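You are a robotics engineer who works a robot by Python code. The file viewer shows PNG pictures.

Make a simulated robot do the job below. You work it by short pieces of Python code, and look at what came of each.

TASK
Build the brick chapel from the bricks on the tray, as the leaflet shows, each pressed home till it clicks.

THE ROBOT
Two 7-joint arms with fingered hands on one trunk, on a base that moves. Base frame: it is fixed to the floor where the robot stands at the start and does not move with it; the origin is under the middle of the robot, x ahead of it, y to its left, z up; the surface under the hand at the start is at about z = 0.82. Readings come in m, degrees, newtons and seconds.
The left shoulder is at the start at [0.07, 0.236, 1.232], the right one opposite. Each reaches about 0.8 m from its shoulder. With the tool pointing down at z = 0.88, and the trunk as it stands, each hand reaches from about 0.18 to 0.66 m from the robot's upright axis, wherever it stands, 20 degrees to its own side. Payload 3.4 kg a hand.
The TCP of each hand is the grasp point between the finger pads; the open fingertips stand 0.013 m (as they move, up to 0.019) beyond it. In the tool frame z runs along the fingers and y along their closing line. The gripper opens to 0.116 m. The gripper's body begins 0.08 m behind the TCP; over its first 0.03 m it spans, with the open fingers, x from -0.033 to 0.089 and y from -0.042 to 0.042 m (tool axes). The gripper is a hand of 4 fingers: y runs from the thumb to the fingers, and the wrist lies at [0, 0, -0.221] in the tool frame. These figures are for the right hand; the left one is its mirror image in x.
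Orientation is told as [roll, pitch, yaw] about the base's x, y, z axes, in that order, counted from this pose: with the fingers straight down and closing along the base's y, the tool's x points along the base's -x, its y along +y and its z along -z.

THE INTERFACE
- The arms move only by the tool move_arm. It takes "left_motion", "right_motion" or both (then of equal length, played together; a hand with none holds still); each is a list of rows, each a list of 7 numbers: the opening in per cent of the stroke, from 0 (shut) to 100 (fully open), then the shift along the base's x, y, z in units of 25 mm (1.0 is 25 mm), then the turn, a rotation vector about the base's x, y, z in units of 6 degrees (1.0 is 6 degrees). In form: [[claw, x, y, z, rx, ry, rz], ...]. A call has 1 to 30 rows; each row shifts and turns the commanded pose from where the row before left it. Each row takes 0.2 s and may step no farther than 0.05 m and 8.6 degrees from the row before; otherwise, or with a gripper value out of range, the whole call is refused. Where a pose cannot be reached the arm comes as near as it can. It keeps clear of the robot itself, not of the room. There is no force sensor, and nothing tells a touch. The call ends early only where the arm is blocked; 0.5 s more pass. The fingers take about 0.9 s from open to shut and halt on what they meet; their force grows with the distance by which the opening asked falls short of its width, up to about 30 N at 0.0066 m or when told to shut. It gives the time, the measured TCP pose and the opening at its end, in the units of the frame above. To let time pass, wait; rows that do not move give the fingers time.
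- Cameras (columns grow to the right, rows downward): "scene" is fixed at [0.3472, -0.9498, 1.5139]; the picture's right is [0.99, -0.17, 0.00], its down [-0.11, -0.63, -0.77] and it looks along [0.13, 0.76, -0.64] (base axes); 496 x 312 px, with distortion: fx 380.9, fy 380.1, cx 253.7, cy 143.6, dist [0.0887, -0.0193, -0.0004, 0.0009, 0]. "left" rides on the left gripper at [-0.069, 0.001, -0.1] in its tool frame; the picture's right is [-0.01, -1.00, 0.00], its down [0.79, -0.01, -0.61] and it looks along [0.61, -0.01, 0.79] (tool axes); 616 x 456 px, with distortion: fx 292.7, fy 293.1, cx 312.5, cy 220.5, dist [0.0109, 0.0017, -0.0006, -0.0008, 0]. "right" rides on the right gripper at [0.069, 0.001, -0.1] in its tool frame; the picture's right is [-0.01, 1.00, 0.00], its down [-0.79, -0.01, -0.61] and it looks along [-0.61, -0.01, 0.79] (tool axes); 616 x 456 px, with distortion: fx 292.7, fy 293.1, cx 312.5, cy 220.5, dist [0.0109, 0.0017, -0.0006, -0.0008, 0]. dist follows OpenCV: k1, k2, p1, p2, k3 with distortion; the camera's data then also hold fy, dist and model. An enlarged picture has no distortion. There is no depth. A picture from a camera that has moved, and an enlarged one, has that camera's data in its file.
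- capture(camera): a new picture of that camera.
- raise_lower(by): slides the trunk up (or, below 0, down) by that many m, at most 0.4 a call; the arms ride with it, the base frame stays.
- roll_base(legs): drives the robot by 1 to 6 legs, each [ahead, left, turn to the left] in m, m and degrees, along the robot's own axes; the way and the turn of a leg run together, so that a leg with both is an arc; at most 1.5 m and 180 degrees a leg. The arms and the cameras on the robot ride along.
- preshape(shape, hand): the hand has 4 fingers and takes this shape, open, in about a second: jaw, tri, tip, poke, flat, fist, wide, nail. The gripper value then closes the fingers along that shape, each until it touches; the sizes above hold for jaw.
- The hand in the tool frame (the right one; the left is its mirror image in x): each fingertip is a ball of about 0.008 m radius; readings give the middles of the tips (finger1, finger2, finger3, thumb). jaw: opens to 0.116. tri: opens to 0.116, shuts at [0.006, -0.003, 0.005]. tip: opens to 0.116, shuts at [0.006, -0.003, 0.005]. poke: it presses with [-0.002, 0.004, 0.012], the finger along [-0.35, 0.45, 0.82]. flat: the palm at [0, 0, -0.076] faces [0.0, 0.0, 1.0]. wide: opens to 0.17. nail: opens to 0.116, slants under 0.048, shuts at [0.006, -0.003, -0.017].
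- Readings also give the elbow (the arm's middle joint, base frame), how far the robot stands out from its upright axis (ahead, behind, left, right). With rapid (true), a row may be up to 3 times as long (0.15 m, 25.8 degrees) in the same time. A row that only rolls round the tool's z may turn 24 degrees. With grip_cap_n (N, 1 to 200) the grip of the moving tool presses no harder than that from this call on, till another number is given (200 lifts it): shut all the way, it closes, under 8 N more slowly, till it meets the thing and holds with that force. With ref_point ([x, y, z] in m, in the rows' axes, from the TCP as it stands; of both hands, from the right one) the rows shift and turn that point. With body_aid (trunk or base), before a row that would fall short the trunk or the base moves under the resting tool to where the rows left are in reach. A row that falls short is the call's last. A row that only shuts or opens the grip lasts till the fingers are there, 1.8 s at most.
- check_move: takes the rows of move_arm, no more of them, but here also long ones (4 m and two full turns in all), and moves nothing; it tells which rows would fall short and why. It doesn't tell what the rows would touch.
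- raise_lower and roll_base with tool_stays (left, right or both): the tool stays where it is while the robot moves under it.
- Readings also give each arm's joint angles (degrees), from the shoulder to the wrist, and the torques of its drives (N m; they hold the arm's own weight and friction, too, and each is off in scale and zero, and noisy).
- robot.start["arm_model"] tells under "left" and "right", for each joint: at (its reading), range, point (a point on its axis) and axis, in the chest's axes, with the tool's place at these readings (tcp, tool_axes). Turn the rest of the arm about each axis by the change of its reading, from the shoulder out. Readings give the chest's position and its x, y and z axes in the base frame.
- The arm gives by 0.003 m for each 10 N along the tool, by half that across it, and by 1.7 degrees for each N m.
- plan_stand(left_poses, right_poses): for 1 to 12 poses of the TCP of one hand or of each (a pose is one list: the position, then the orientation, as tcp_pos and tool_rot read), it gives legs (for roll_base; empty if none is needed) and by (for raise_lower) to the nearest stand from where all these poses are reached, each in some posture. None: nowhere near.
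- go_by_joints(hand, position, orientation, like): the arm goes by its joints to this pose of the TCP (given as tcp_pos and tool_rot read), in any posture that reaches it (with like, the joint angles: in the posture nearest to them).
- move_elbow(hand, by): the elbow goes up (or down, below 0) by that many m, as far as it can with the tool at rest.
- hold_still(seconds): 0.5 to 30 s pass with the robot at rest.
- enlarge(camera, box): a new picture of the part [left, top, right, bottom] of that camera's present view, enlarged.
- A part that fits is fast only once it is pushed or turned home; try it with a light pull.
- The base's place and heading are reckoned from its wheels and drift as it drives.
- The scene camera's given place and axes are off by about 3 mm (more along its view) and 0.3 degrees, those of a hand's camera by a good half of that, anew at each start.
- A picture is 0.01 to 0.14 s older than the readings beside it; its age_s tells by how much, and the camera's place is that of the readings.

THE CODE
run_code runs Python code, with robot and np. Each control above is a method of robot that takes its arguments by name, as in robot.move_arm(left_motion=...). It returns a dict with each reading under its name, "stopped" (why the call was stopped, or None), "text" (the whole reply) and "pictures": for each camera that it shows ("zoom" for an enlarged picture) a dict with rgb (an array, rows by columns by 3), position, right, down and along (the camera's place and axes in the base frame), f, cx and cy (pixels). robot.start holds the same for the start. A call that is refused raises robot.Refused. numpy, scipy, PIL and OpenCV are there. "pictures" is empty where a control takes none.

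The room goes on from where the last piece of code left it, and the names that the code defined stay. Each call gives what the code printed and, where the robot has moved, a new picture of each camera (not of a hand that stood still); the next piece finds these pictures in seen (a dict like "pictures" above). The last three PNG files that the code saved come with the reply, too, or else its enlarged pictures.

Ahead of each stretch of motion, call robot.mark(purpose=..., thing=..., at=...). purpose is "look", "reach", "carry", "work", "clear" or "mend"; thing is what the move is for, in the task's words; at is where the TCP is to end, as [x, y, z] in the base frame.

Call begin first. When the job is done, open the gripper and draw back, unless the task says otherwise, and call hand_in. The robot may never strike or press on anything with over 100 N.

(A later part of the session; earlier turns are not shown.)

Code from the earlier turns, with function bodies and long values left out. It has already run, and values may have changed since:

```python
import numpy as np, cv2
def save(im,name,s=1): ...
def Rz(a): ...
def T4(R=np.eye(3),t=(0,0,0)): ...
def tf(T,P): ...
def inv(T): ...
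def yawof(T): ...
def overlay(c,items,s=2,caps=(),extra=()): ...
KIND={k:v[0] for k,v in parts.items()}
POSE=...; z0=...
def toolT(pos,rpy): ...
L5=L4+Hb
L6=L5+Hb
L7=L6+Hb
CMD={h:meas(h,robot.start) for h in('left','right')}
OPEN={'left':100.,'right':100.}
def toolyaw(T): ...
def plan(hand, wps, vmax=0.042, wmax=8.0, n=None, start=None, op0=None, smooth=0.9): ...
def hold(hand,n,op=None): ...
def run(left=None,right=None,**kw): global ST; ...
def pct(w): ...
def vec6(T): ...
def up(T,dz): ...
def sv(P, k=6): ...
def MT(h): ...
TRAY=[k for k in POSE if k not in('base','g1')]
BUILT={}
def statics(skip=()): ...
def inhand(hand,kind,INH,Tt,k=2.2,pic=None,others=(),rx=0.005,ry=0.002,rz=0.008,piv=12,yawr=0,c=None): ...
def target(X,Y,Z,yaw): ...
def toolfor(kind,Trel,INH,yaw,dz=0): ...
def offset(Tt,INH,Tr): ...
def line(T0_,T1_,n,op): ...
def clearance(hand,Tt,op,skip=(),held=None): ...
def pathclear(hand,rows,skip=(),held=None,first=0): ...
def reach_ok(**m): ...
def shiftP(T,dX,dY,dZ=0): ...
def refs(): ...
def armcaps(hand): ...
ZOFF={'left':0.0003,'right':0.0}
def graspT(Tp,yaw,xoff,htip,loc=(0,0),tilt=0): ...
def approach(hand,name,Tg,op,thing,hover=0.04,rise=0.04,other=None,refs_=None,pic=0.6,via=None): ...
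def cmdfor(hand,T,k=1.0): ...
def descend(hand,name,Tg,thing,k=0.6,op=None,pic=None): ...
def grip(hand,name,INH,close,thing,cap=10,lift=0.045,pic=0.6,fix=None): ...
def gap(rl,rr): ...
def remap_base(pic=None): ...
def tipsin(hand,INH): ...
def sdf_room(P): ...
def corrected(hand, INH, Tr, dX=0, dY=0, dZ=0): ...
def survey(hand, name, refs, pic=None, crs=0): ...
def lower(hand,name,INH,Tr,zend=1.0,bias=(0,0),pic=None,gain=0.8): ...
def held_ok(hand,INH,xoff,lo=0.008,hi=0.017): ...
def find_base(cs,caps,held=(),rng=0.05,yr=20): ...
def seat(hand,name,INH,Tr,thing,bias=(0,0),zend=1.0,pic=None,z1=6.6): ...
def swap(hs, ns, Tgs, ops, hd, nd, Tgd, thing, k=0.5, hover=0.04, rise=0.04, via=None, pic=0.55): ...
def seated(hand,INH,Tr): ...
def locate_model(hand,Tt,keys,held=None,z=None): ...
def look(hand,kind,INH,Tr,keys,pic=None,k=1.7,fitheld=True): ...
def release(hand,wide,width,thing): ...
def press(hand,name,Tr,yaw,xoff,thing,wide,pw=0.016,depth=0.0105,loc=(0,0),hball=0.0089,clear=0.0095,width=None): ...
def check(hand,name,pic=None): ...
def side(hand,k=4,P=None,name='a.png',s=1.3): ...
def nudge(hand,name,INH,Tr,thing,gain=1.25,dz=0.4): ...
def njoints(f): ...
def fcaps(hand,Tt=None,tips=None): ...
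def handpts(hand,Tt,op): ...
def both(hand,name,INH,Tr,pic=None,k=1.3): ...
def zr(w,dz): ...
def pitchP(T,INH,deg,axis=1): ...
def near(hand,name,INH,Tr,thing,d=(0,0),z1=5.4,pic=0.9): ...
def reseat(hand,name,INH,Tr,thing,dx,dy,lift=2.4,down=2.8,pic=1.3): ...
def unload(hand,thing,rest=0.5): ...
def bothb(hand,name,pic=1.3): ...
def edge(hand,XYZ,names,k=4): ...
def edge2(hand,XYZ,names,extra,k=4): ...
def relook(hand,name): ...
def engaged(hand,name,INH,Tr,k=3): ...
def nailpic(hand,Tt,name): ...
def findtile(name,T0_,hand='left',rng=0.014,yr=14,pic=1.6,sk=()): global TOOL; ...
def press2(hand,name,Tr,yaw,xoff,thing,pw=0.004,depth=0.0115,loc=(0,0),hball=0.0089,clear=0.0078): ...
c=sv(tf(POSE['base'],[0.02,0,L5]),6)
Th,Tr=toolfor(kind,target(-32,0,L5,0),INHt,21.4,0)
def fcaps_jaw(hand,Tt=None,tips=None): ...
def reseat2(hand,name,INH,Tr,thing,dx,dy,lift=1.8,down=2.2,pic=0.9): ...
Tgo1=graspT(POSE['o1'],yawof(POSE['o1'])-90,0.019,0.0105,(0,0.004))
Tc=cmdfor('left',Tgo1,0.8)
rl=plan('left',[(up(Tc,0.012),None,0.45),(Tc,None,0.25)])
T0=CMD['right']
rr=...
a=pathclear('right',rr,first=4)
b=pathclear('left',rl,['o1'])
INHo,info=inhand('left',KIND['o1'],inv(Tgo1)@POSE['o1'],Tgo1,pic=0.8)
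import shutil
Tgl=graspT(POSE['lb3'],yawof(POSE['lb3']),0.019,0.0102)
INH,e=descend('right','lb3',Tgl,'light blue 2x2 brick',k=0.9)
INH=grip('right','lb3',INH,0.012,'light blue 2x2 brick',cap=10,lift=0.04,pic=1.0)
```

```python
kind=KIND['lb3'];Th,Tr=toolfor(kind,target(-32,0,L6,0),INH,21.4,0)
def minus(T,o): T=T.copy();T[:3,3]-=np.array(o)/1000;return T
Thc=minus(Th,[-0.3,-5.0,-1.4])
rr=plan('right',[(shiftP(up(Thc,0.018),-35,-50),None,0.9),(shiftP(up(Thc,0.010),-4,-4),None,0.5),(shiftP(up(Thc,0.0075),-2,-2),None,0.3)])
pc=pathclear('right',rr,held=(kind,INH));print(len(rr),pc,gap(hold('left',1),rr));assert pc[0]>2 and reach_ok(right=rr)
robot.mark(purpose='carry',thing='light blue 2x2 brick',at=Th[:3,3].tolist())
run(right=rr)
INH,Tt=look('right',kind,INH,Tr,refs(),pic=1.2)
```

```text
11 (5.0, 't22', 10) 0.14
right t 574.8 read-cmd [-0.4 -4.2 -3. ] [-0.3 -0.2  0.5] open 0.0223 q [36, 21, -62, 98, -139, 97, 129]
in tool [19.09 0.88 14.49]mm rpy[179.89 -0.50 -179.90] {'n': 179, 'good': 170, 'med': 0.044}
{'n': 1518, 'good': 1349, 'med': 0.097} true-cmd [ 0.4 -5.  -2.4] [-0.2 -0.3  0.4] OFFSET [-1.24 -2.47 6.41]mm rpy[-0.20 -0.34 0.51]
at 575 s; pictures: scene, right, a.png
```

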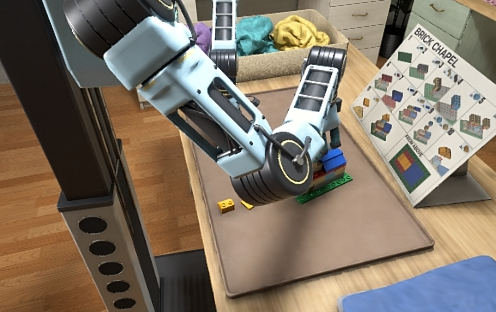

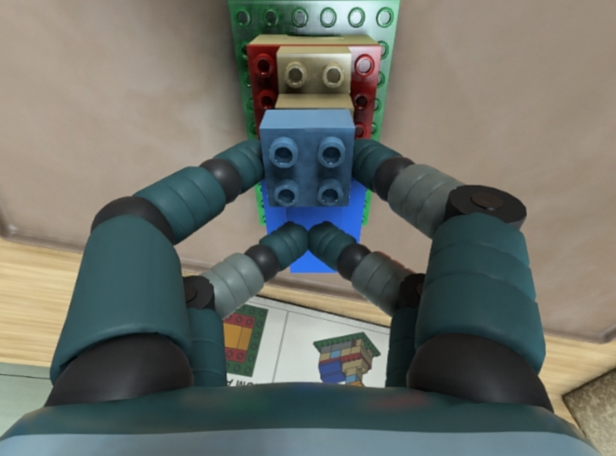

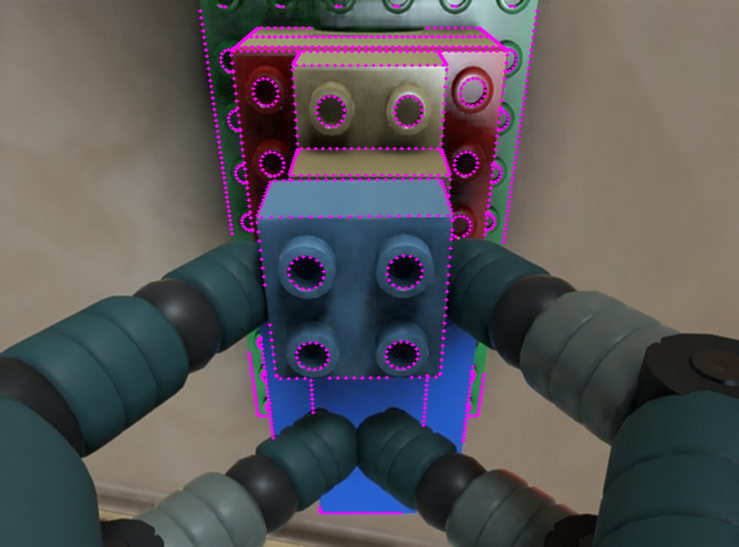

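```python
T1=shiftP(CMD['right'],0.3,2.1,-0.9);p=(T1@INH)[:3,3];T1=T4(Rz(-0.3),p-Rz(-0.3)@p)@T1
run(right=line(CMD['right'],T1,2,OPEN['right']))
INH,Tt=look('right',kind,INH,Tr,refs(),pic=0.9)
v=vec6(offset(Tt,INH,Tr))*1000;d=-(v[:2]-[-0.25,0])+[-0.4,-0.3];print(d)
if np.abs(d).max()<1.2:
    T1=shiftP(CMD['right'],d[0],d[1],-0.6);T2=up(T1,(2.0-v[2]+0.6)/1000)
    run(right=np.vstack([line(CMD['right'],T1,1,OPEN['right']),line(T1,T2,2,OPEN['right'])]))
    INH,Tt=look('right',kind,INH,Tr,refs(),pic=0.9);engaged('right','lb3',INH,Tr)
```

```text
right t 575.4 read-cmd [ 0.5 -5.6 -2.6] [-0.2 -0.2  0.2] open 0.0223 q [36, 21, -62, 98, -140, 97, 130]
in tool [19.11 0.92 14.47]mm rpy[-179.98 -0.51 -179.96] {'n': 179, 'good': 170, 'med': 0.038}
{'n': 1421, 'good': 1241, 'med': 0.091} true-cmd [ 0.8 -5.8 -2.5] [-0.2 -0.3  0.2] OFFSET [-0.88 -1.19 5.43]mm rpy[-0.09 -0.37 0.10]
[0.22720524 0.89397465]
right t 576.1 read-cmd [-0.8 -5.2 -0.7] [-0.3 -0.2  0.2] open 0.0223 q [36, 20, -62, 98, -140, 96, 130]
in tool [19.08 0.80 14.28]mm rpy[179.68 -0.54 -179.88] {'n': 180, 'good': 169, 'med': 0.045}
{'n': 1449, 'good': 1271, 'med': 0.096} true-cmd [ 0.  -4.5 -0.5] [-0.2 -0.3  0.2] OFFSET [-0.90 1.07 4.14]mm rpy[-0.44 -0.30 -0.01]
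3.2 [-0.45 1.23 3.20]mm rpy[0.00 0.00 -0.09] {'n': 175, 'good': 144, 'med': 0.133}
3.8 [-0.77 1.21 3.80]mm rpy[0.00 0.00 0.13] {'n': 179, 'good': 169, 'med': 0.069}
at 576 s; pictures: scene, right, a.png
```

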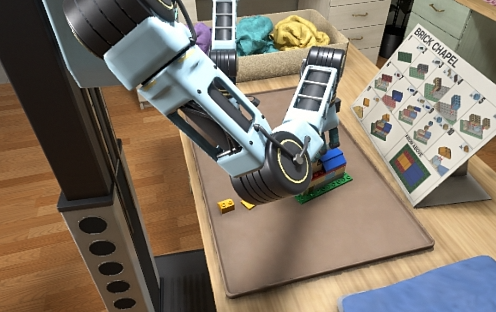

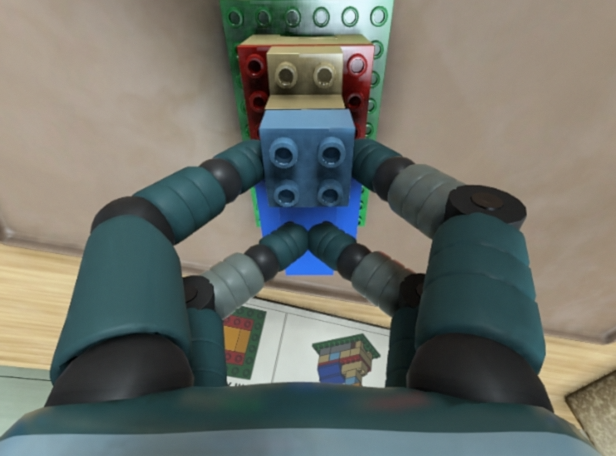

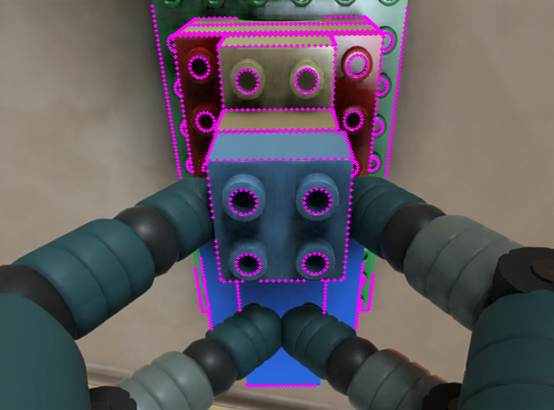

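```python
INH=reseat2('right','lb3',INH,Tr,'light blue 2x2 brick',0.75,-1.25,lift=1.8,down=2.2)
```

```text
right t 577.5 read-cmd [ 0.5 -4.4 -2.6] [-0.2 -0.2  0.2] open 0.0222 q [36, 21, -62, 97, -140, 96, 130]
in tool [19.21 1.10 14.10]mm rpy[-179.91 -1.03 -179.90] {'n': 181, 'good': 171, 'med': 0.045}
{'n': 1306, 'good': 1185, 'med': 0.086} true-cmd [ 0.3 -4.6 -1.1] [-0.2 -0.3  0.2] OFFSET [-0.08 -0.05 3.30]mm rpy[-0.00 0.18 0.03]
3.2 [0.04 -0.05 3.20]mm rpy[0.00 0.00 -0.01] {'n': 181, 'good': 166, 'med': 0.062}
3.8 [-0.29 -0.04 3.80]mm rpy[0.00 0.00 0.01] {'n': 183, 'good': 167, 'med': 0.066}
at 577 s; pictures: scene, a.png
```

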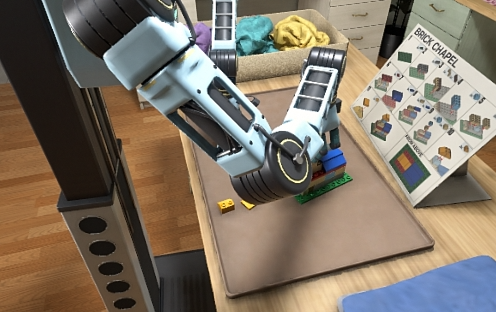

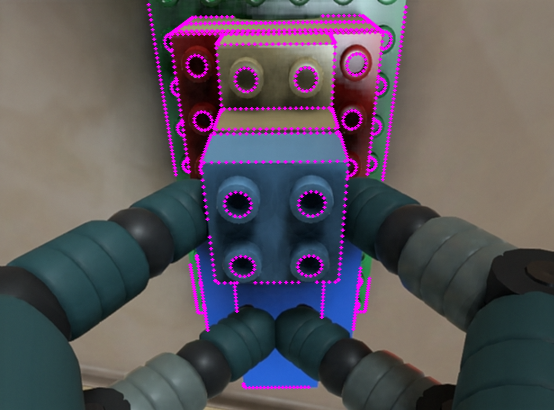

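```python
ZOFF['right']=-0.002
assert release('right',0.042,0.0315,'light blue 2x2 brick')
press2('right','lb3',Tr,21.4,0.019,'light blue 2x2 brick',pw=0.004,depth=0.0095,hball=0.0117,clear=0.007)
print(check('right','lb3'));edge('right',[-0.048,0,L6+0.002],['lb3','t22','ta','bt','r2'],4)
```

```text
right t 579.3 read-cmd [ 1.3 -4.3 -2.6] [-0.2 -0.2  0.2] open 0.0425 q [36, 21, -62, 97, -140, 96, 130]
tips [29.3 29.1 28.8 29.3]
right t 583.5 read-cmd [ 0.6 -4.2  7.3] [-0.3 -0.1  0.2] open 0.0041 q [39, 21, -63, 98, -136, 98, 131]
[[0.0184, 0.0092, 0.0052], [-0.0188, 0.01, 0.0043], [-0.0199, -0.0103, 0.0042], [0.0176, -0.0088, 0.0046]]
lb3 height off home (good, mm, n) (100, 0.02, 113) ref {'n': 1229, 'good': 1010, 'med': 0.11} true-cmd [ 1.2 -5.2  7.7]
0.02
at 584 s; pictures: scene, right, a.png
```

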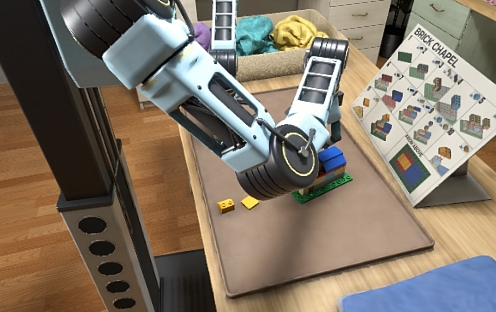

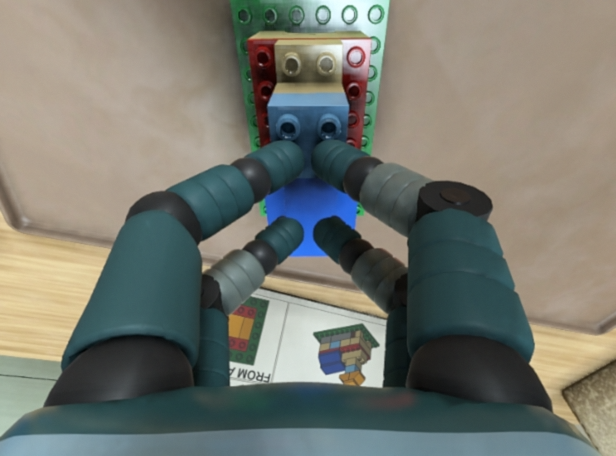

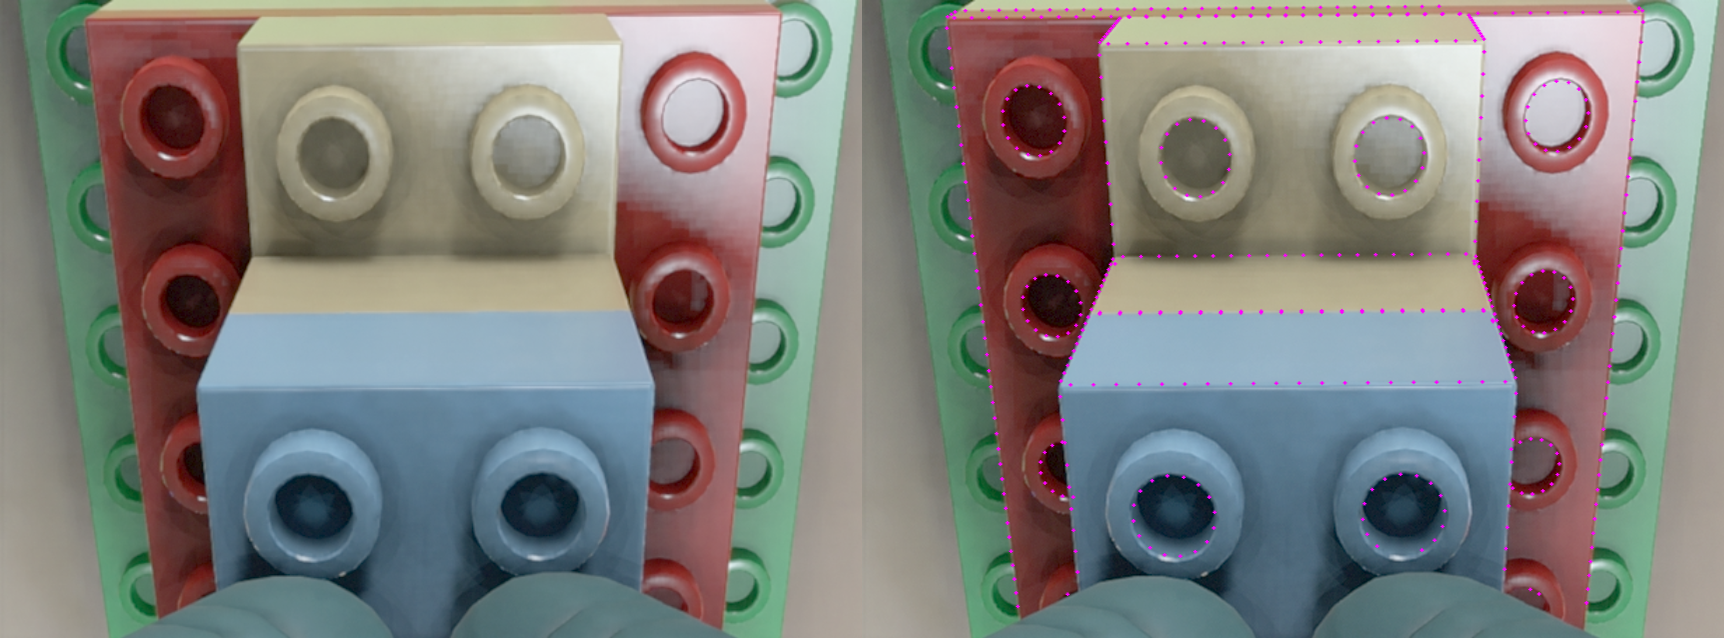

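```python
fx=-POSE['o1'][:3,1]*0.0045+[0,0,0.001]
robot.mark(purpose='reach',thing='orange slope',at=Tgo1[:3,3].tolist())
INHo=grip('left','o1',T4(t=(-0.0045,0,-0.001))@INHo,0.012,'orange slope',cap=12,lift=0.03,pic=0.9,fix=fx);tipsin('left',INHo);assert held_ok('left',INHo,0.019)
for tl in(0,):
    Tgo2=graspT(POSE['o2'],yawof(POSE['o2'])+270,0.019,0.0105,(0,0.0075),tilt=tl);print(toolyaw(Tgo2),clearance('right',Tgo2,pct(0.040),['o2']))
T0=CMD['right'];rr=plan('right',[(up(T0,0.014),None,0.35),(up(T0,0.026),None,0.7),(shiftP(up(T0,0.02),-60,-10),None,1),(up(Tgo2,0.07),pct(0.040),1),(up(Tgo2,0.04),None,0.7)])
kind=KIND['o1'];Th,Tr=toolfor(kind,target(-16,0,L7,90),INHo,21.4,0);Thc=minus(Th,[0.3,2.8,0.3])
rl=np.vstack([hold('left',7),plan('left',[(shiftP(up(Thc,0.018),0,70),None,0.8),(shiftP(up(Thc,0.010),3,5),None,0.5),(shiftP(up(Thc,0.0075),2,2.5),None,0.3)])])
print(len(rl),len(rr),pathclear('right',rr,first=4),pathclear('left',rl,held=(kind,INHo)),gap(rl,rr),reach_ok(left=rl,right=rr))
```

```text
left t 588.9 read-cmd [-1.5  3.1  1.3] [-0.2 -0.2  0.2] open 0.0215 q [61, 46, -127, 123, -146, 61, -11]
[[-0.0192, 0.0035, -0.0009], [0.0189, 0.0205, 0.0034], [0.0185, -0.021, 0.0045], [-0.0182, -0.01, 0.0008]]
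left t 590.3 read-cmd [-2.8  2.7  0.4] [-0.2 -0.2  0.2] open 0.0215 q [64, 48, -126, 129, -144, 64, -12]
[[-0.0192, 0.0035, -0.0009], [0.0189, 0.0205, 0.0034], [0.0185, -0.021, 0.0045], [-0.0182, -0.01, 0.0008]]
in tool [10.40 0.28 14.10]mm rpy[179.82 0.50 90.33] {'n': 92, 'good': 74, 'med': 0.089}
tips in brick frame [[3.5, -29.6, 14.9], [20.3, 8.6, 10.6], [-21.2, 7.9, 9.8], [-10.0, -28.7, 13.3]]
105.5386634897092 ((np.float64(2.6), 'ot'), np.float64(-0.4))
20 17 (14.0, 'lb3', 4) (4.0, 'lb3', 19) 0.072 True
at 592 s; pictures: scene, right, left, a.png
```

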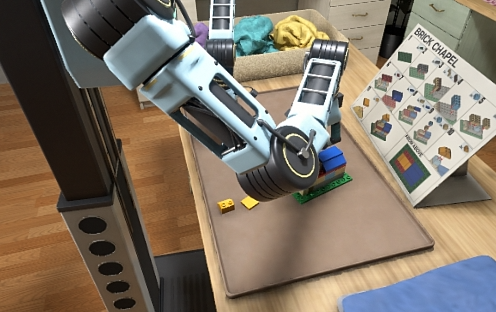

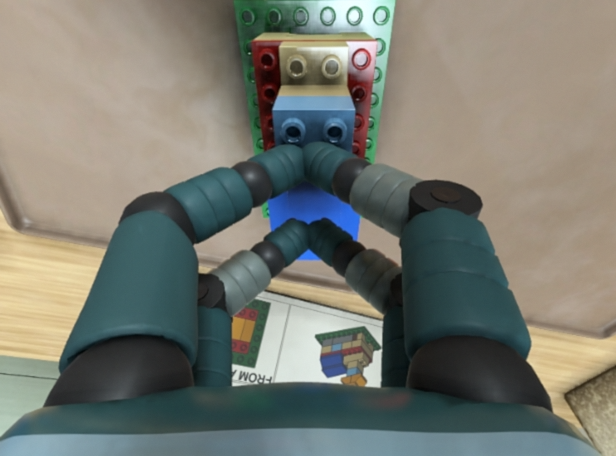

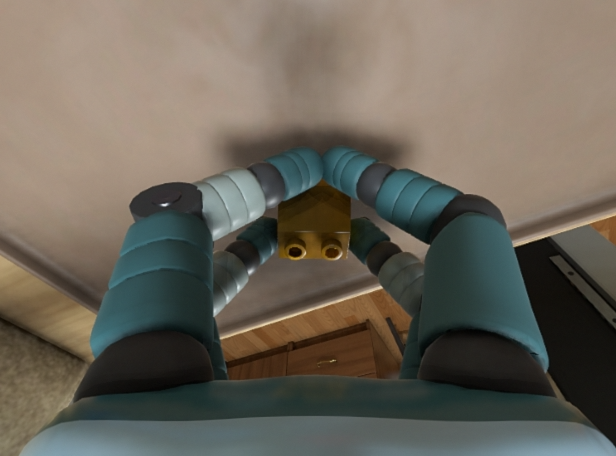

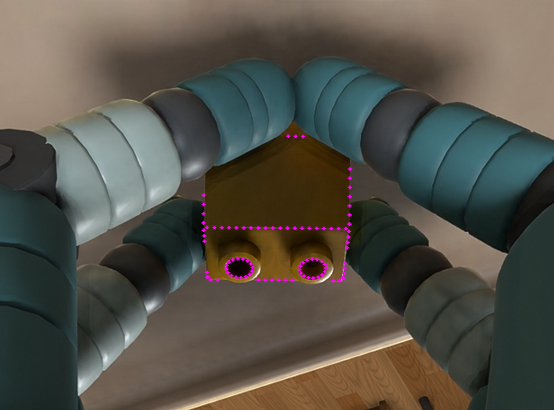

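```python
Tgo2=graspT(POSE['o2'],yawof(POSE['o2'])+270,0.019,0.0105,(0,0.0075),tilt=10);print(clearance('right',Tgo2,pct(0.040),['o2']))
rr=plan('right',[(up(T0,0.014),None,0.35),(up(T0,0.026),None,0.7),(shiftP(up(T0,0.02),-60,-10),None,1),(up(Tgo2,0.07),pct(0.040),1),(up(Tgo2,0.04),None,0.7)])
print(gap(rl,rr));assert reach_ok(left=rl,right=rr)
robot.mark(purpose='carry',thing='orange slope',at=Th[:3,3].tolist())
run(left=rl,right=rr)
survey('right','o2',[],pic=0.7);remap_base()
INH,Tt=look('left',kind,INHo,Tr,refs())
T2=both('left','o1',INH,Tr,pic=1.5)
```

```text
((np.float64(2.6), 'ot'), np.float64(2.5))
0.076
left t 598.8 read-cmd [-0.2  1.7  2.6] [ 0.1 -0.3  0.1] open 0.0215 q [69, 7, -97, 83, -110, 78, 11]
right t 598.8 read-cmd [-0.7 -6.7 -1.2] [0.2 0.1 0. ] open 0.0379 q [28, 49, -92, 131, -150, 72, 71]
o2 seen off by [-1.8 -1.1 -0. ] -0.1 {'n': 176, 'good': 173, 'med': 0.039} true-cmd [ 1.1 -5.6 -1.2]
plate moved [0.01 0.31 0.00]mm rpy[0.00 0.00 -0.06] {'n': 2248, 'good': 1531, 'med': 0.142}
in tool [10.45 0.27 14.44]mm rpy[-179.93 0.45 91.04] {'n': 91, 'good': 80, 'med': 0.083}
{'n': 643, 'good': 531, 'med': 0.09} true-cmd [0.5 1.7 1.8] [ 0.1 -0.4  0.1] OFFSET [1.85 1.01 8.62]mm rpy[-0.04 -0.14 -0.51]
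[-0.04 -0.10 0.00]mm rpy[0.00 0.00 0.04] {'n': 1164, 'good': 796, 'med': 0.132}
[-0.10 0.09 -0.12]mm rpy[0.02 -0.06 -0.05] {'n': 436, 'good': 333, 'med': 0.119}
[0.96 0.58 8.62]mm rpy[-0.04 -0.14 -0.47] {'n': 130, 'good': 105, 'med': 0.139}
[2.04 0.95 8.77]mm rpy[0.00 -0.96 -0.53] {'n': 89, 'good': 76, 'med': 0.073}
[1.05 0.76 8.11]mm rpy[-0.53 0.66 -0.55] {'n': 216, 'good': 190, 'med': 0.08}
at 604 s; pictures: scene, right, left, a.png, b.png
```

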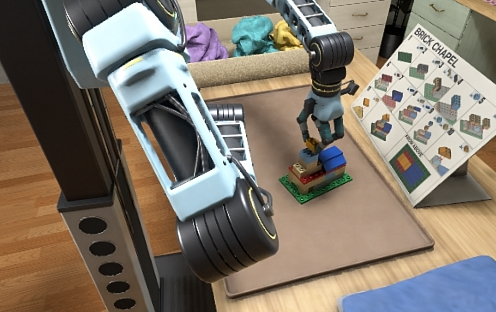

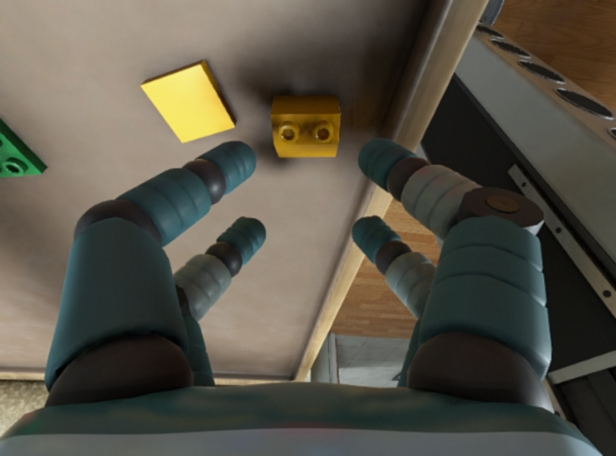

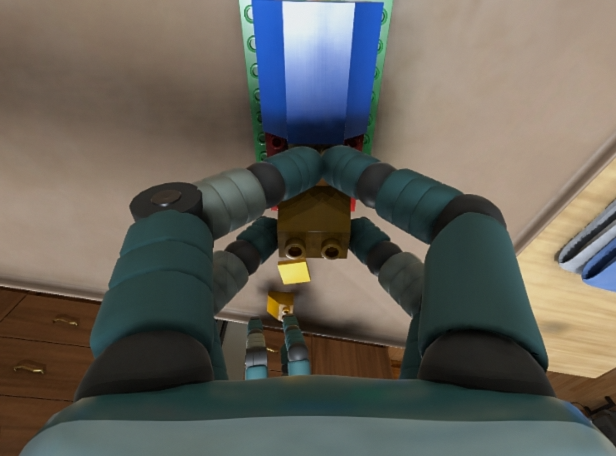

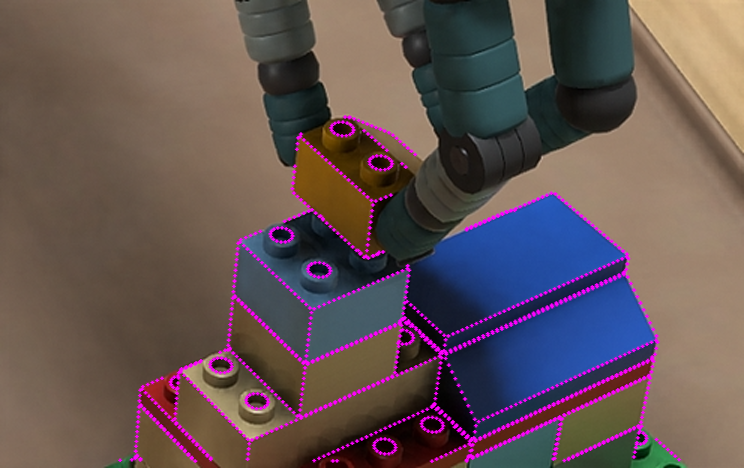

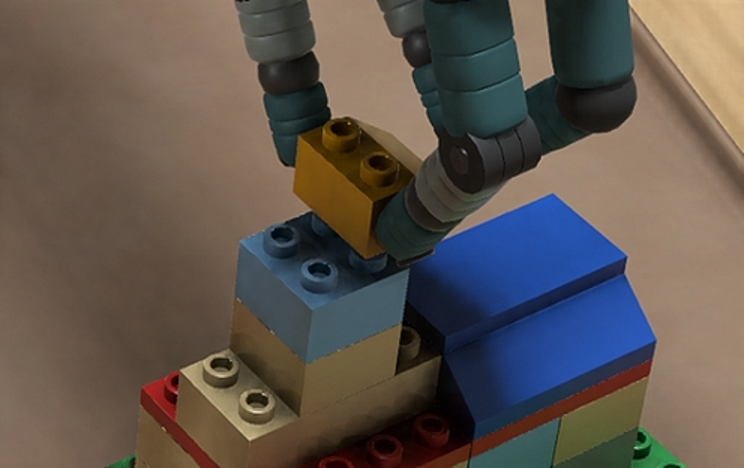

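```python
def step(hand,name,INH,Tr,d,dyaw=0,n=2,pic=1.1):
    T1=shiftP(CMD[hand],*d);p=(T1@INH)[:3,3];T1=T4(Rz(dyaw),p-Rz(dyaw)@p)@T1
    run(**{hand:line(CMD[hand],T1,n,OPEN[hand])})
    INH,Tt=look(hand,KIND[name],INH,Tr,refs());T=both(hand,name,INH,Tr,pic=pic)
    return INH,vec6(offset(T,np.eye(4),Tr))*1000
INH,v=step('left','o1',INH,Tr,(-1.3,-0.6,-3.0),0.5)
```

```text
left t 606.9 read-cmd [-0.2  2.   1.5] [ 0.2 -0.1  0.2] open 0.0215 q [69, 7, -97, 83, -110, 78, 11]
in tool [10.43 0.32 14.39]mm rpy[-179.87 0.63 91.09] {'n': 91, 'good': 80, 'med': 0.087}
{'n': 615, 'good': 508, 'med': 0.093} true-cmd [0.5 1.6 1.6] [ 0.2 -0.3  0.1] OFFSET [0.52 0.44 5.50]mm rpy[0.19 -0.02 -0.07]
[-0.04 -0.09 0.00]mm rpy[0.00 0.00 0.04] {'n': 1132, 'good': 780, 'med': 0.129}
[-0.01 0.05 -0.03]mm rpy[-0.08 0.10 -0.06] {'n': 424, 'good': 325, 'med': 0.109}
[-0.32 0.06 5.50]mm rpy[0.19 -0.02 0.26] {'n': 130, 'good': 101, 'med': 0.143}
[0.76 0.38 5.64]mm rpy[-0.08 -1.33 0.18] {'n': 89, 'good': 78, 'med': 0.07}
[-0.21 0.15 5.01]mm rpy[-0.51 0.70 0.08] {'n': 217, 'good': 193, 'med': 0.085}
at 610 s; pictures: scene, left, a.png, b.png
```

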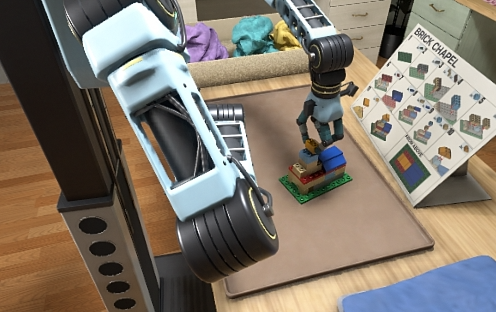

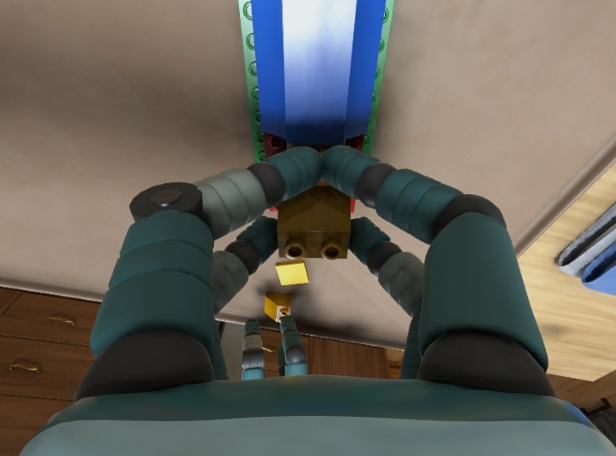

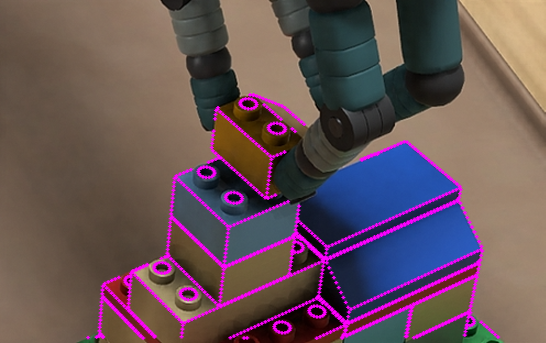

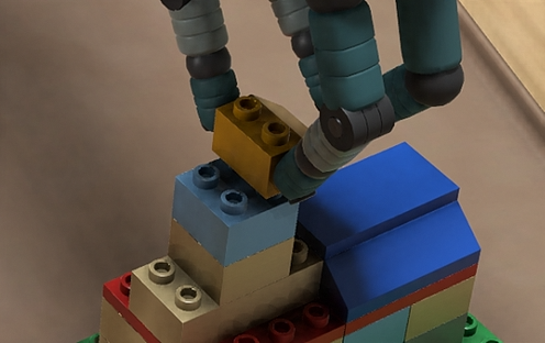

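```python
INH,v=step('left','o1',INH,Tr,(0.0,0.0,-2.8),0,n=3)
```

```text
left t 612.4 read-cmd [-0.1  1.7  2.2] [ 0.2 -0.1  0.2] open 0.0215 q [69, 7, -97, 83, -110, 78, 11]
in tool [10.65 0.04 14.34]mm rpy[-179.33 0.22 91.04] {'n': 90, 'good': 82, 'med': 0.083}
{'n': 596, 'good': 478, 'med': 0.086} true-cmd [0.9 1.6 2.4] [ 0.1 -0.2  0.1] OFFSET [0.69 -0.03 3.52]mm rpy[-0.27 0.57 -0.03]
[-0.05 -0.02 0.00]mm rpy[0.00 0.00 0.04] {'n': 1110, 'good': 794, 'med': 0.134}
[0.02 0.08 -0.05]mm rpy[-0.06 0.08 -0.08] {'n': 411, 'good': 317, 'med': 0.12}
[0.08 -0.32 3.53]mm rpy[-0.26 0.57 0.12] {'n': 130, 'good': 83, 'med': 0.176}
[0.82 -0.03 3.72]mm rpy[-0.14 0.29 0.06] {'n': 92, 'good': 83, 'med': 0.087}
[-0.11 -0.24 3.09]mm rpy[-0.57 1.95 0.08] {'n': 221, 'good': 197, 'med': 0.092}
at 615 s; pictures: scene, a.png, b.png
```

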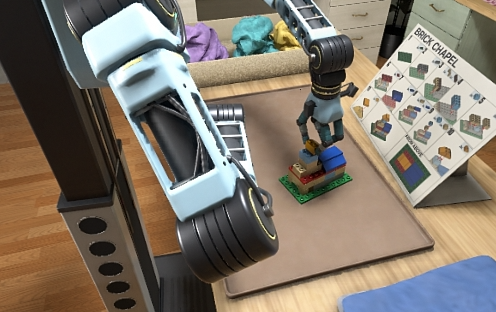

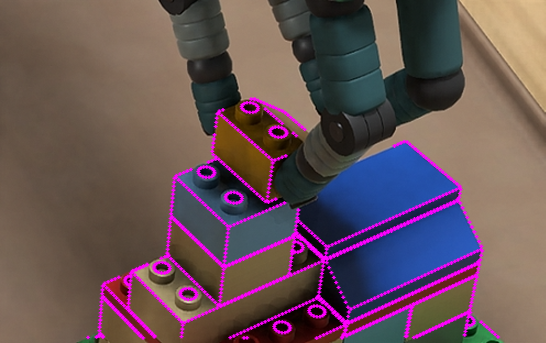

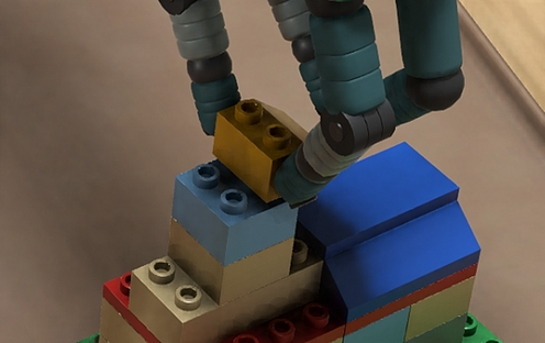

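```python
robot.mark(purpose='work',thing='orange slope',at=((POSE['base']@Tr)@inv(INH))[:3,3].tolist())
INH,v=step('left','o1',INH,Tr,(-0.2,0.1,-6.2),0,n=4,pic=1.6);tipsin('left',INH)
```

```text
left t 616.2 read-cmd [-0.1  2.   4.3] [ 0.  -0.1  0.2] open 0.0219 q [68, 7, -97, 82, -110, 77, 11]
in tool [10.27 -0.12 13.26]mm rpy[179.66 0.51 90.80] {'n': 94, 'good': 84, 'med': 0.068}
{'n': 552, 'good': 458, 'med': 0.081} true-cmd [0.7 1.5 4.4] [ 0.  -0.2  0.2] OFFSET [0.56 -0.08 0.39]mm rpy[-0.04 -0.36 0.29]
[-0.12 -0.01 0.00]mm rpy[0.00 0.00 0.07] {'n': 1102, 'good': 788, 'med': 0.134}
[-0.23 -0.06 -0.20]mm rpy[0.07 -0.18 -0.01] {'n': 385, 'good': 312, 'med': 0.112}
[-0.05 -0.36 0.39]mm rpy[-0.04 -0.36 0.04] {'n': 132, 'good': 103, 'med': 0.119}
[1.07 -0.09 0.79]mm rpy[-0.05 -0.84 0.38] {'n': 97, 'good': 84, 'med': 0.087}
[-0.03 -0.21 -0.06]mm rpy[-0.28 0.54 0.03] {'n': 219, 'good': 186, 'med': 0.071}
tips in brick frame [[4.2, -29.5, 14.0], [20.6, 8.9, 9.7], [-20.9, 7.9, 9.0], [-9.4, -28.7, 12.4]]
at 619 s; pictures: scene, left, a.png, b.png
```

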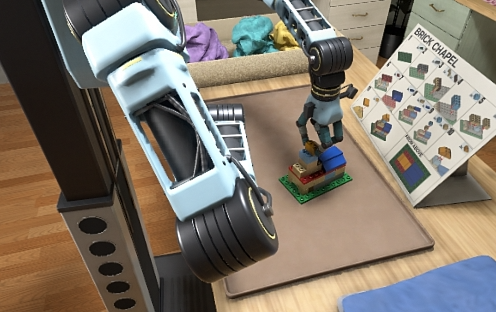

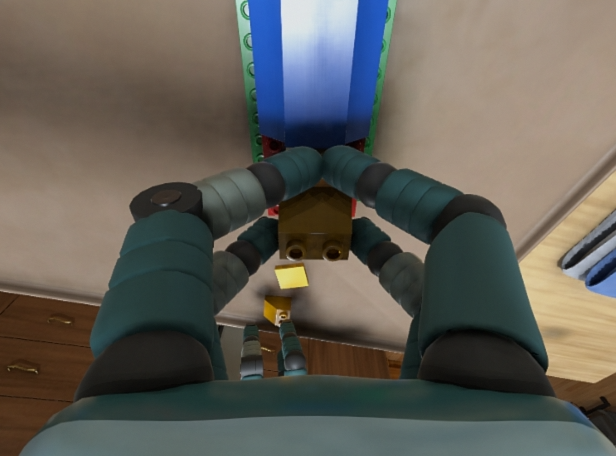

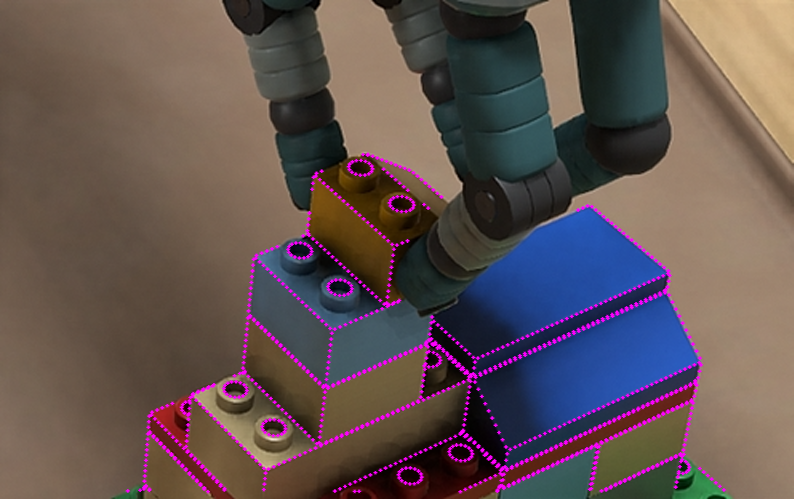

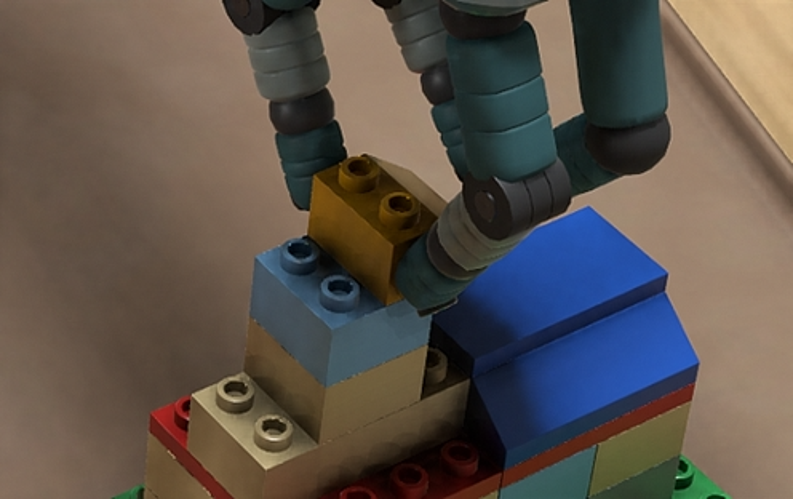

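```python
ZOFF['left']=0.0012
unload('left','orange slope',0.5)
assert release('left',0.042,0.0315,'orange slope')
BUILT['o1']=Tr
Tgo2=graspT(POSE['o2'],yawof(POSE['o2'])+270,0.019,0.0105,(0,0.0075),tilt=10)
Tc=cmdfor('right',Tgo2,0.9);rr=plan('right',[(up(Tc,0.012),None,0.45),(Tc,None,0.25)])
T0=CMD['left'];Tpark=toolT([0.50,-0.11,z0+0.12],[0,0,66])
rl=plan('left',[(up(T0,0.020),None,0.35),(up(T0,0.035),None,0.6),(Tpark,100,0.9)])
a=pathclear('left',rl,first=1);print(len(rl),len(rr),a,gap(rl,rr))
assert a[0]>2 and reach_ok(left=rl,right=rr)
robot.mark(purpose='reach',thing='second orange slope',at=Tgo2[:3,3].tolist())
run(left=rl,right=rr,grip_cap_n=12)
INH,info=inhand('right',KIND['o2'],inv(Tgo2)@POSE['o2'],Tgo2,pic=1.0);tipsin('right',INH)
remap_base()
c=sv(tf(POSE['base'],[-0.02,0,L6]),6);save(np.hstack([cv2.resize(c['rgb'],None,fx=1.9,fy=1.9),overlay(c,statics(TRAY),1.9)]),'b.png')
```

```text
left t 619.5 read-cmd [-0.3  2.1  2. ] [-0.  -0.2  0.2] open 0.0219 q [68, 7, -97, 82, -110, 78, 11]
left t 620.5 read-cmd [0.2 2.9 2. ] [ 0.1 -0.3  0.1] open 0.0406 q [68, 7, -97, 82, -111, 78, 11]
tips [28.4 28.5 29.8 27. ]
10 5 (1.9, 'o1', 4) 0.142
Traceback (most recent call last):
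  File "code212", line 10, in <module>
    assert a[0]>2 and reach_ok(left=rl,right=rr)
           ^^^^^^^^^^^^^^^^^^^^^^^^^^^^^^^^^^^^^
AssertionError
at 621 s; pictures: scene, left
```

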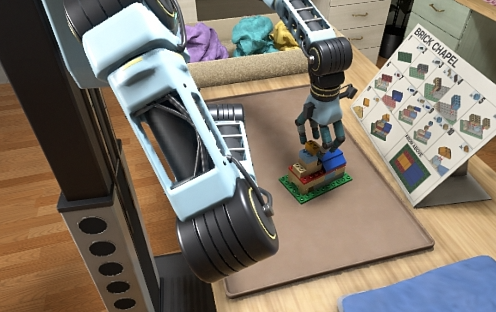

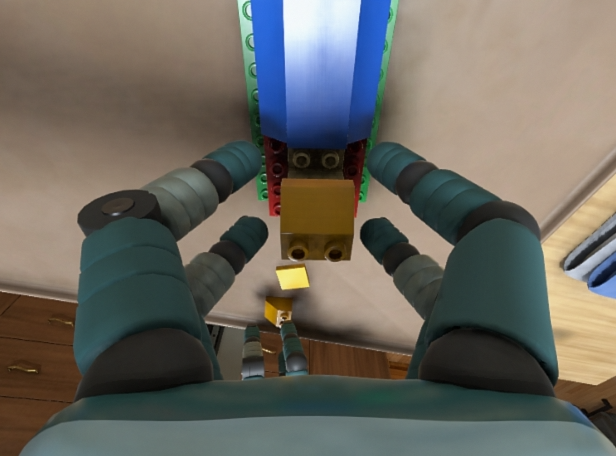

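```python
Tpark=toolT([0.50,-0.11,z0+0.15],[0,0,66])
rl=plan('left',[(up(T0,0.020),None,0.35),(up(T0,0.042),None,0.6),(Tpark,100,0.9)])
a=pathclear('left',rl,first=3);print(len(rl),len(rr),a,pathclear('left',rl),gap(rl,rr))
assert a[0]>4 and reach_ok(left=rl,right=rr)
robot.mark(purpose='reach',thing='second orange slope',at=Tgo2[:3,3].tolist())
run(left=rl,right=rr,grip_cap_n=12)
INH,info=inhand('right',KIND['o2'],inv(Tgo2)@POSE['o2'],Tgo2,pic=1.0);tipsin('right',INH)
remap_base()
c=sv(tf(POSE['base'],[-0.02,0,L6]),6);save(np.hstack([cv2.resize(c['rgb'],None,fx=1.9,fy=1.9),overlay(c,statics(TRAY),1.9)]),'b.png')
```

```text
11 5 (13.8, 'o1', 3) (4.1, 'o1', 0) 0.141
left t 623.6 read-cmd [-0.8  2.4  1.1] [ 0.1 -0.  -0. ] open 0.1159 q [66, 53, -99, 132, -120, 80, 58]
right t 623.6 read-cmd [-0.  -4.2 -2.2] [0.2 0.1 0. ] open 0.0379 q [25, 46, -93, 122, -153, 67, 70]
in tool [13.19 0.15 15.81]mm rpy[-169.73 -0.12 90.15] {'n': 168, 'good': 168, 'med': 0.062}
tips in brick frame [[28.0, 8.1, 9.5], [27.8, -29.3, 15.8], [-28.4, -29.9, 16.6], [-28.2, 5.9, 9.3]]
plate moved [-0.09 0.06 0.00]mm rpy[0.00 0.00 -0.01] {'n': 2281, 'good': 1497, 'med': 0.139}
at 624 s; pictures: scene, right, left, a.png, b.png
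```

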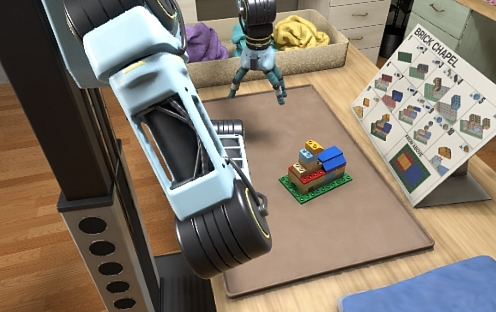

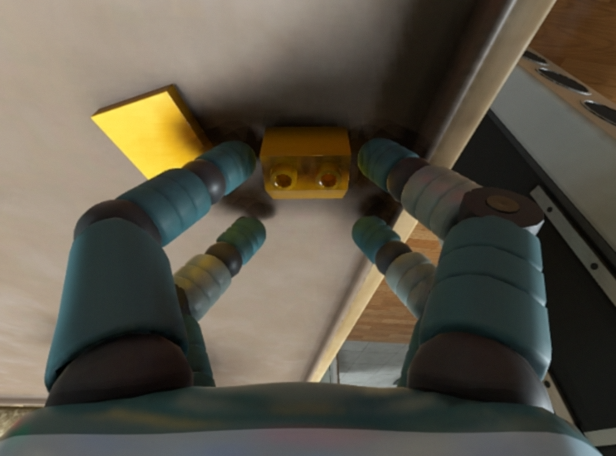

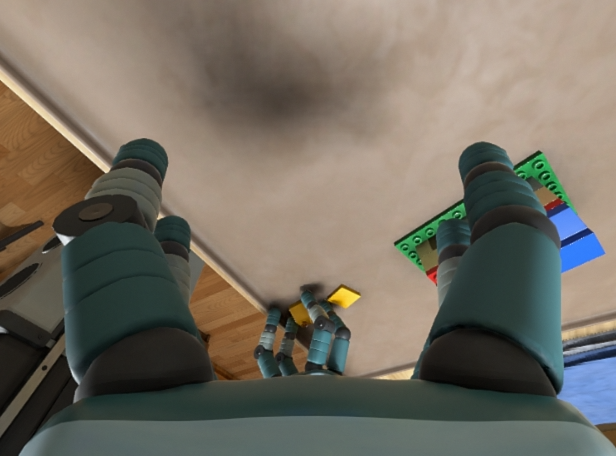

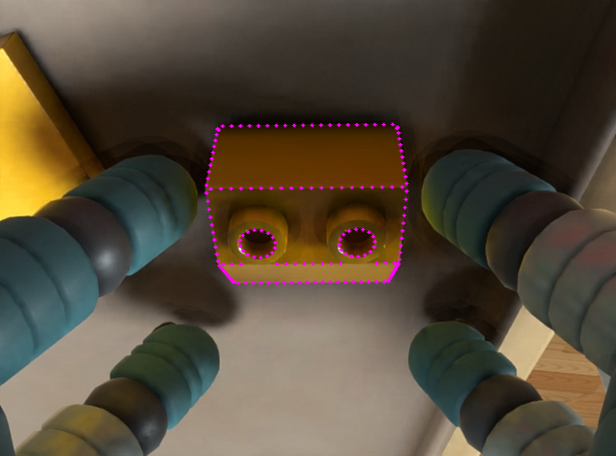

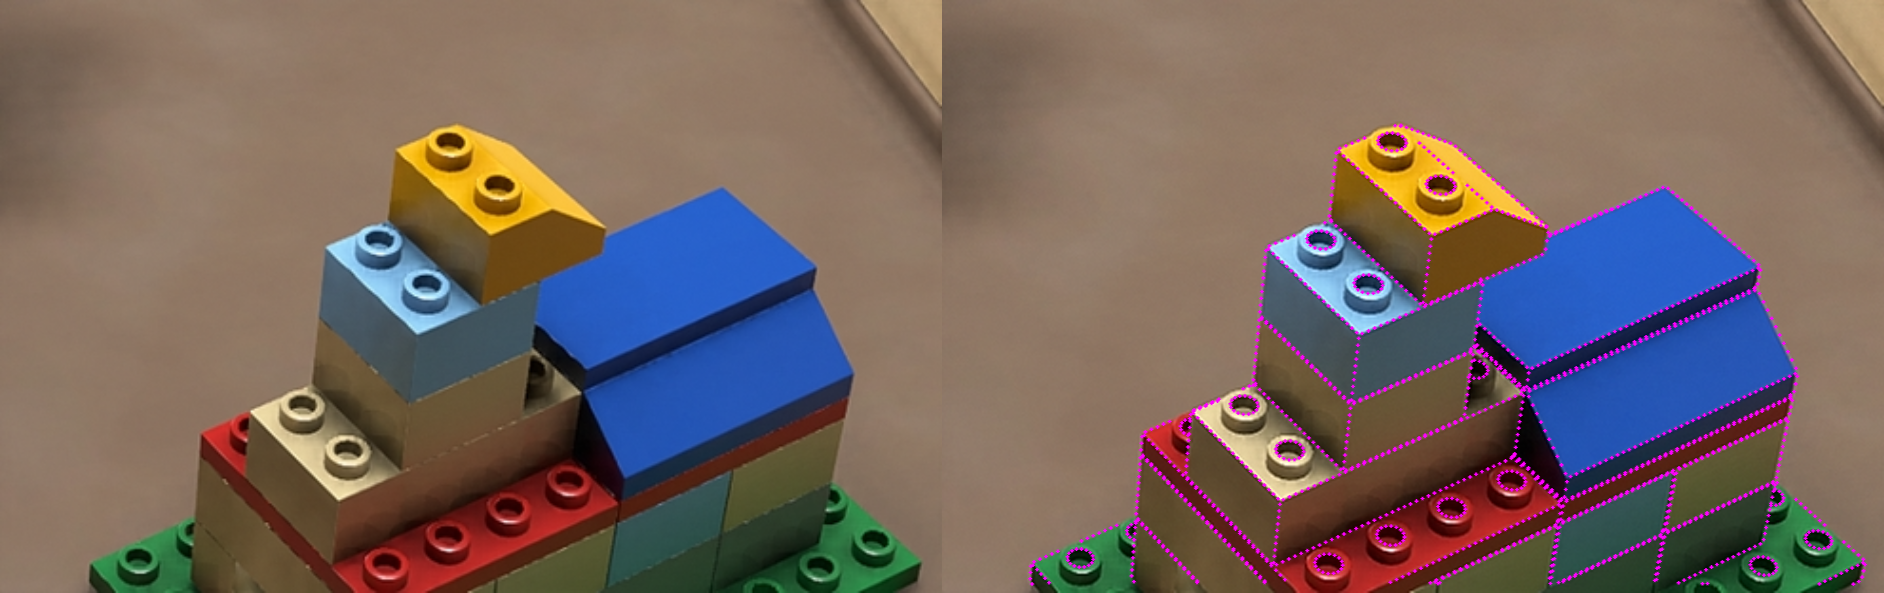

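```python
INH=grip('right','o2',INH,0.012,'second orange slope',cap=12,lift=0.035,pic=0.9,fix=[0,0,-0.001]);tipsin('right',INH);assert held_ok('right',INH,0.019)
kind=KIND['o2'];Th,Tr=toolfor(kind,target(-48,0,L7,-90),INH,201.4,0);Thc=minus(Th,[-0.3,-4.8,-1.6])
rr=plan('right',[(shiftP(up(Thc,0.016),-45,-5),None,0.95),(shiftP(up(Thc,0.010),-7,-2),None,0.5),(shiftP(up(Thc,0.008),-4,-1.5),None,0.3)])
pc=pathclear('right',rr,held=(kind,INH));print(len(rr),pc,gap(hold('left',1),rr));assert pc[0]>1 and reach_ok(right=rr)
robot.mark(purpose='carry',thing='second orange slope',at=Th[:3,3].tolist())
run(right=rr)
INH,Tt=look('right',kind,INH,Tr,refs())
T2=both('right','o2',INH,Tr,pic=1.4)
```

```text
right t 625.0 read-cmd [ 0.4 -6.4 -4. ] [0.2 0.1 0. ] open 0.0228 q [25, 46, -93, 123, -153, 68, 70]
[[0.0188, 0.0216, 0.0054], [-0.0199, 0.0064, -0.0005], [-0.0191, -0.0064, -0.0001], [0.0185, -0.02, 0.0033]]
right t 626.3 read-cmd [-1.5 -7.2 -2.2] [0.2 0.1 0. ] open 0.0227 q [26, 48, -91, 130, -151, 73, 71]
[[0.0188, 0.0216, 0.0054], [-0.0199, 0.0064, -0.0005], [-0.0191, -0.0064, -0.0001], [0.0185, -0.02, 0.0033]]
in tool [12.58 0.65 15.56]mm rpy[-169.45 -1.11 90.60] {'n': 160, 'good': 159, 'med': 0.057}
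tips in brick frame [[20.7, 8.3, 9.2], [5.8, -28.9, 21.8], [-7.0, -28.4, 21.1], [-20.9, 7.8, 10.6]]
17 (1.8, 'o1', 16) 0.093
right t 630.1 read-cmd [-1.3 -4.7 -3.2] [0.1 0.5 0.1] open 0.0227 q [63, 27, -91, 101, -108, 89, -36]
in tool [12.44 0.70 15.98]mm rpy[-169.33 -0.83 90.40] {'n': 158, 'good': 135, 'med': 0.056}
{'n': 441, 'good': 391, 'med': 0.084} true-cmd [-0.9 -5.  -1.7] [0.2 0.4 0.2] OFFSET [-4.90 -1.39 7.41]mm rpy[0.15 0.20 0.41]
[0.10 0.07 0.00]mm rpy[0.00 0.00 -0.01] {'n': 1381, 'good': 607, 'med': 0.162}
[-0.07 -0.03 -0.23]mm rpy[0.06 0.06 0.12] {'n': 432, 'good': 361, 'med': 0.114}
[-4.56 -0.82 7.41]mm rpy[0.15 0.21 -0.48] {'n': 50, 'good': 3, 'med': 0.332}
[-5.02 -1.30 7.32]mm rpy[0.14 0.08 0.15] {'n': 133, 'good': 121, 'med': 0.052}
[-5.08 -1.31 7.26]mm rpy[0.10 0.09 0.19] {'n': 187, 'good': 122, 'med': 0.061}
at 630 s; pictures: scene, right, a.png, b.png
```

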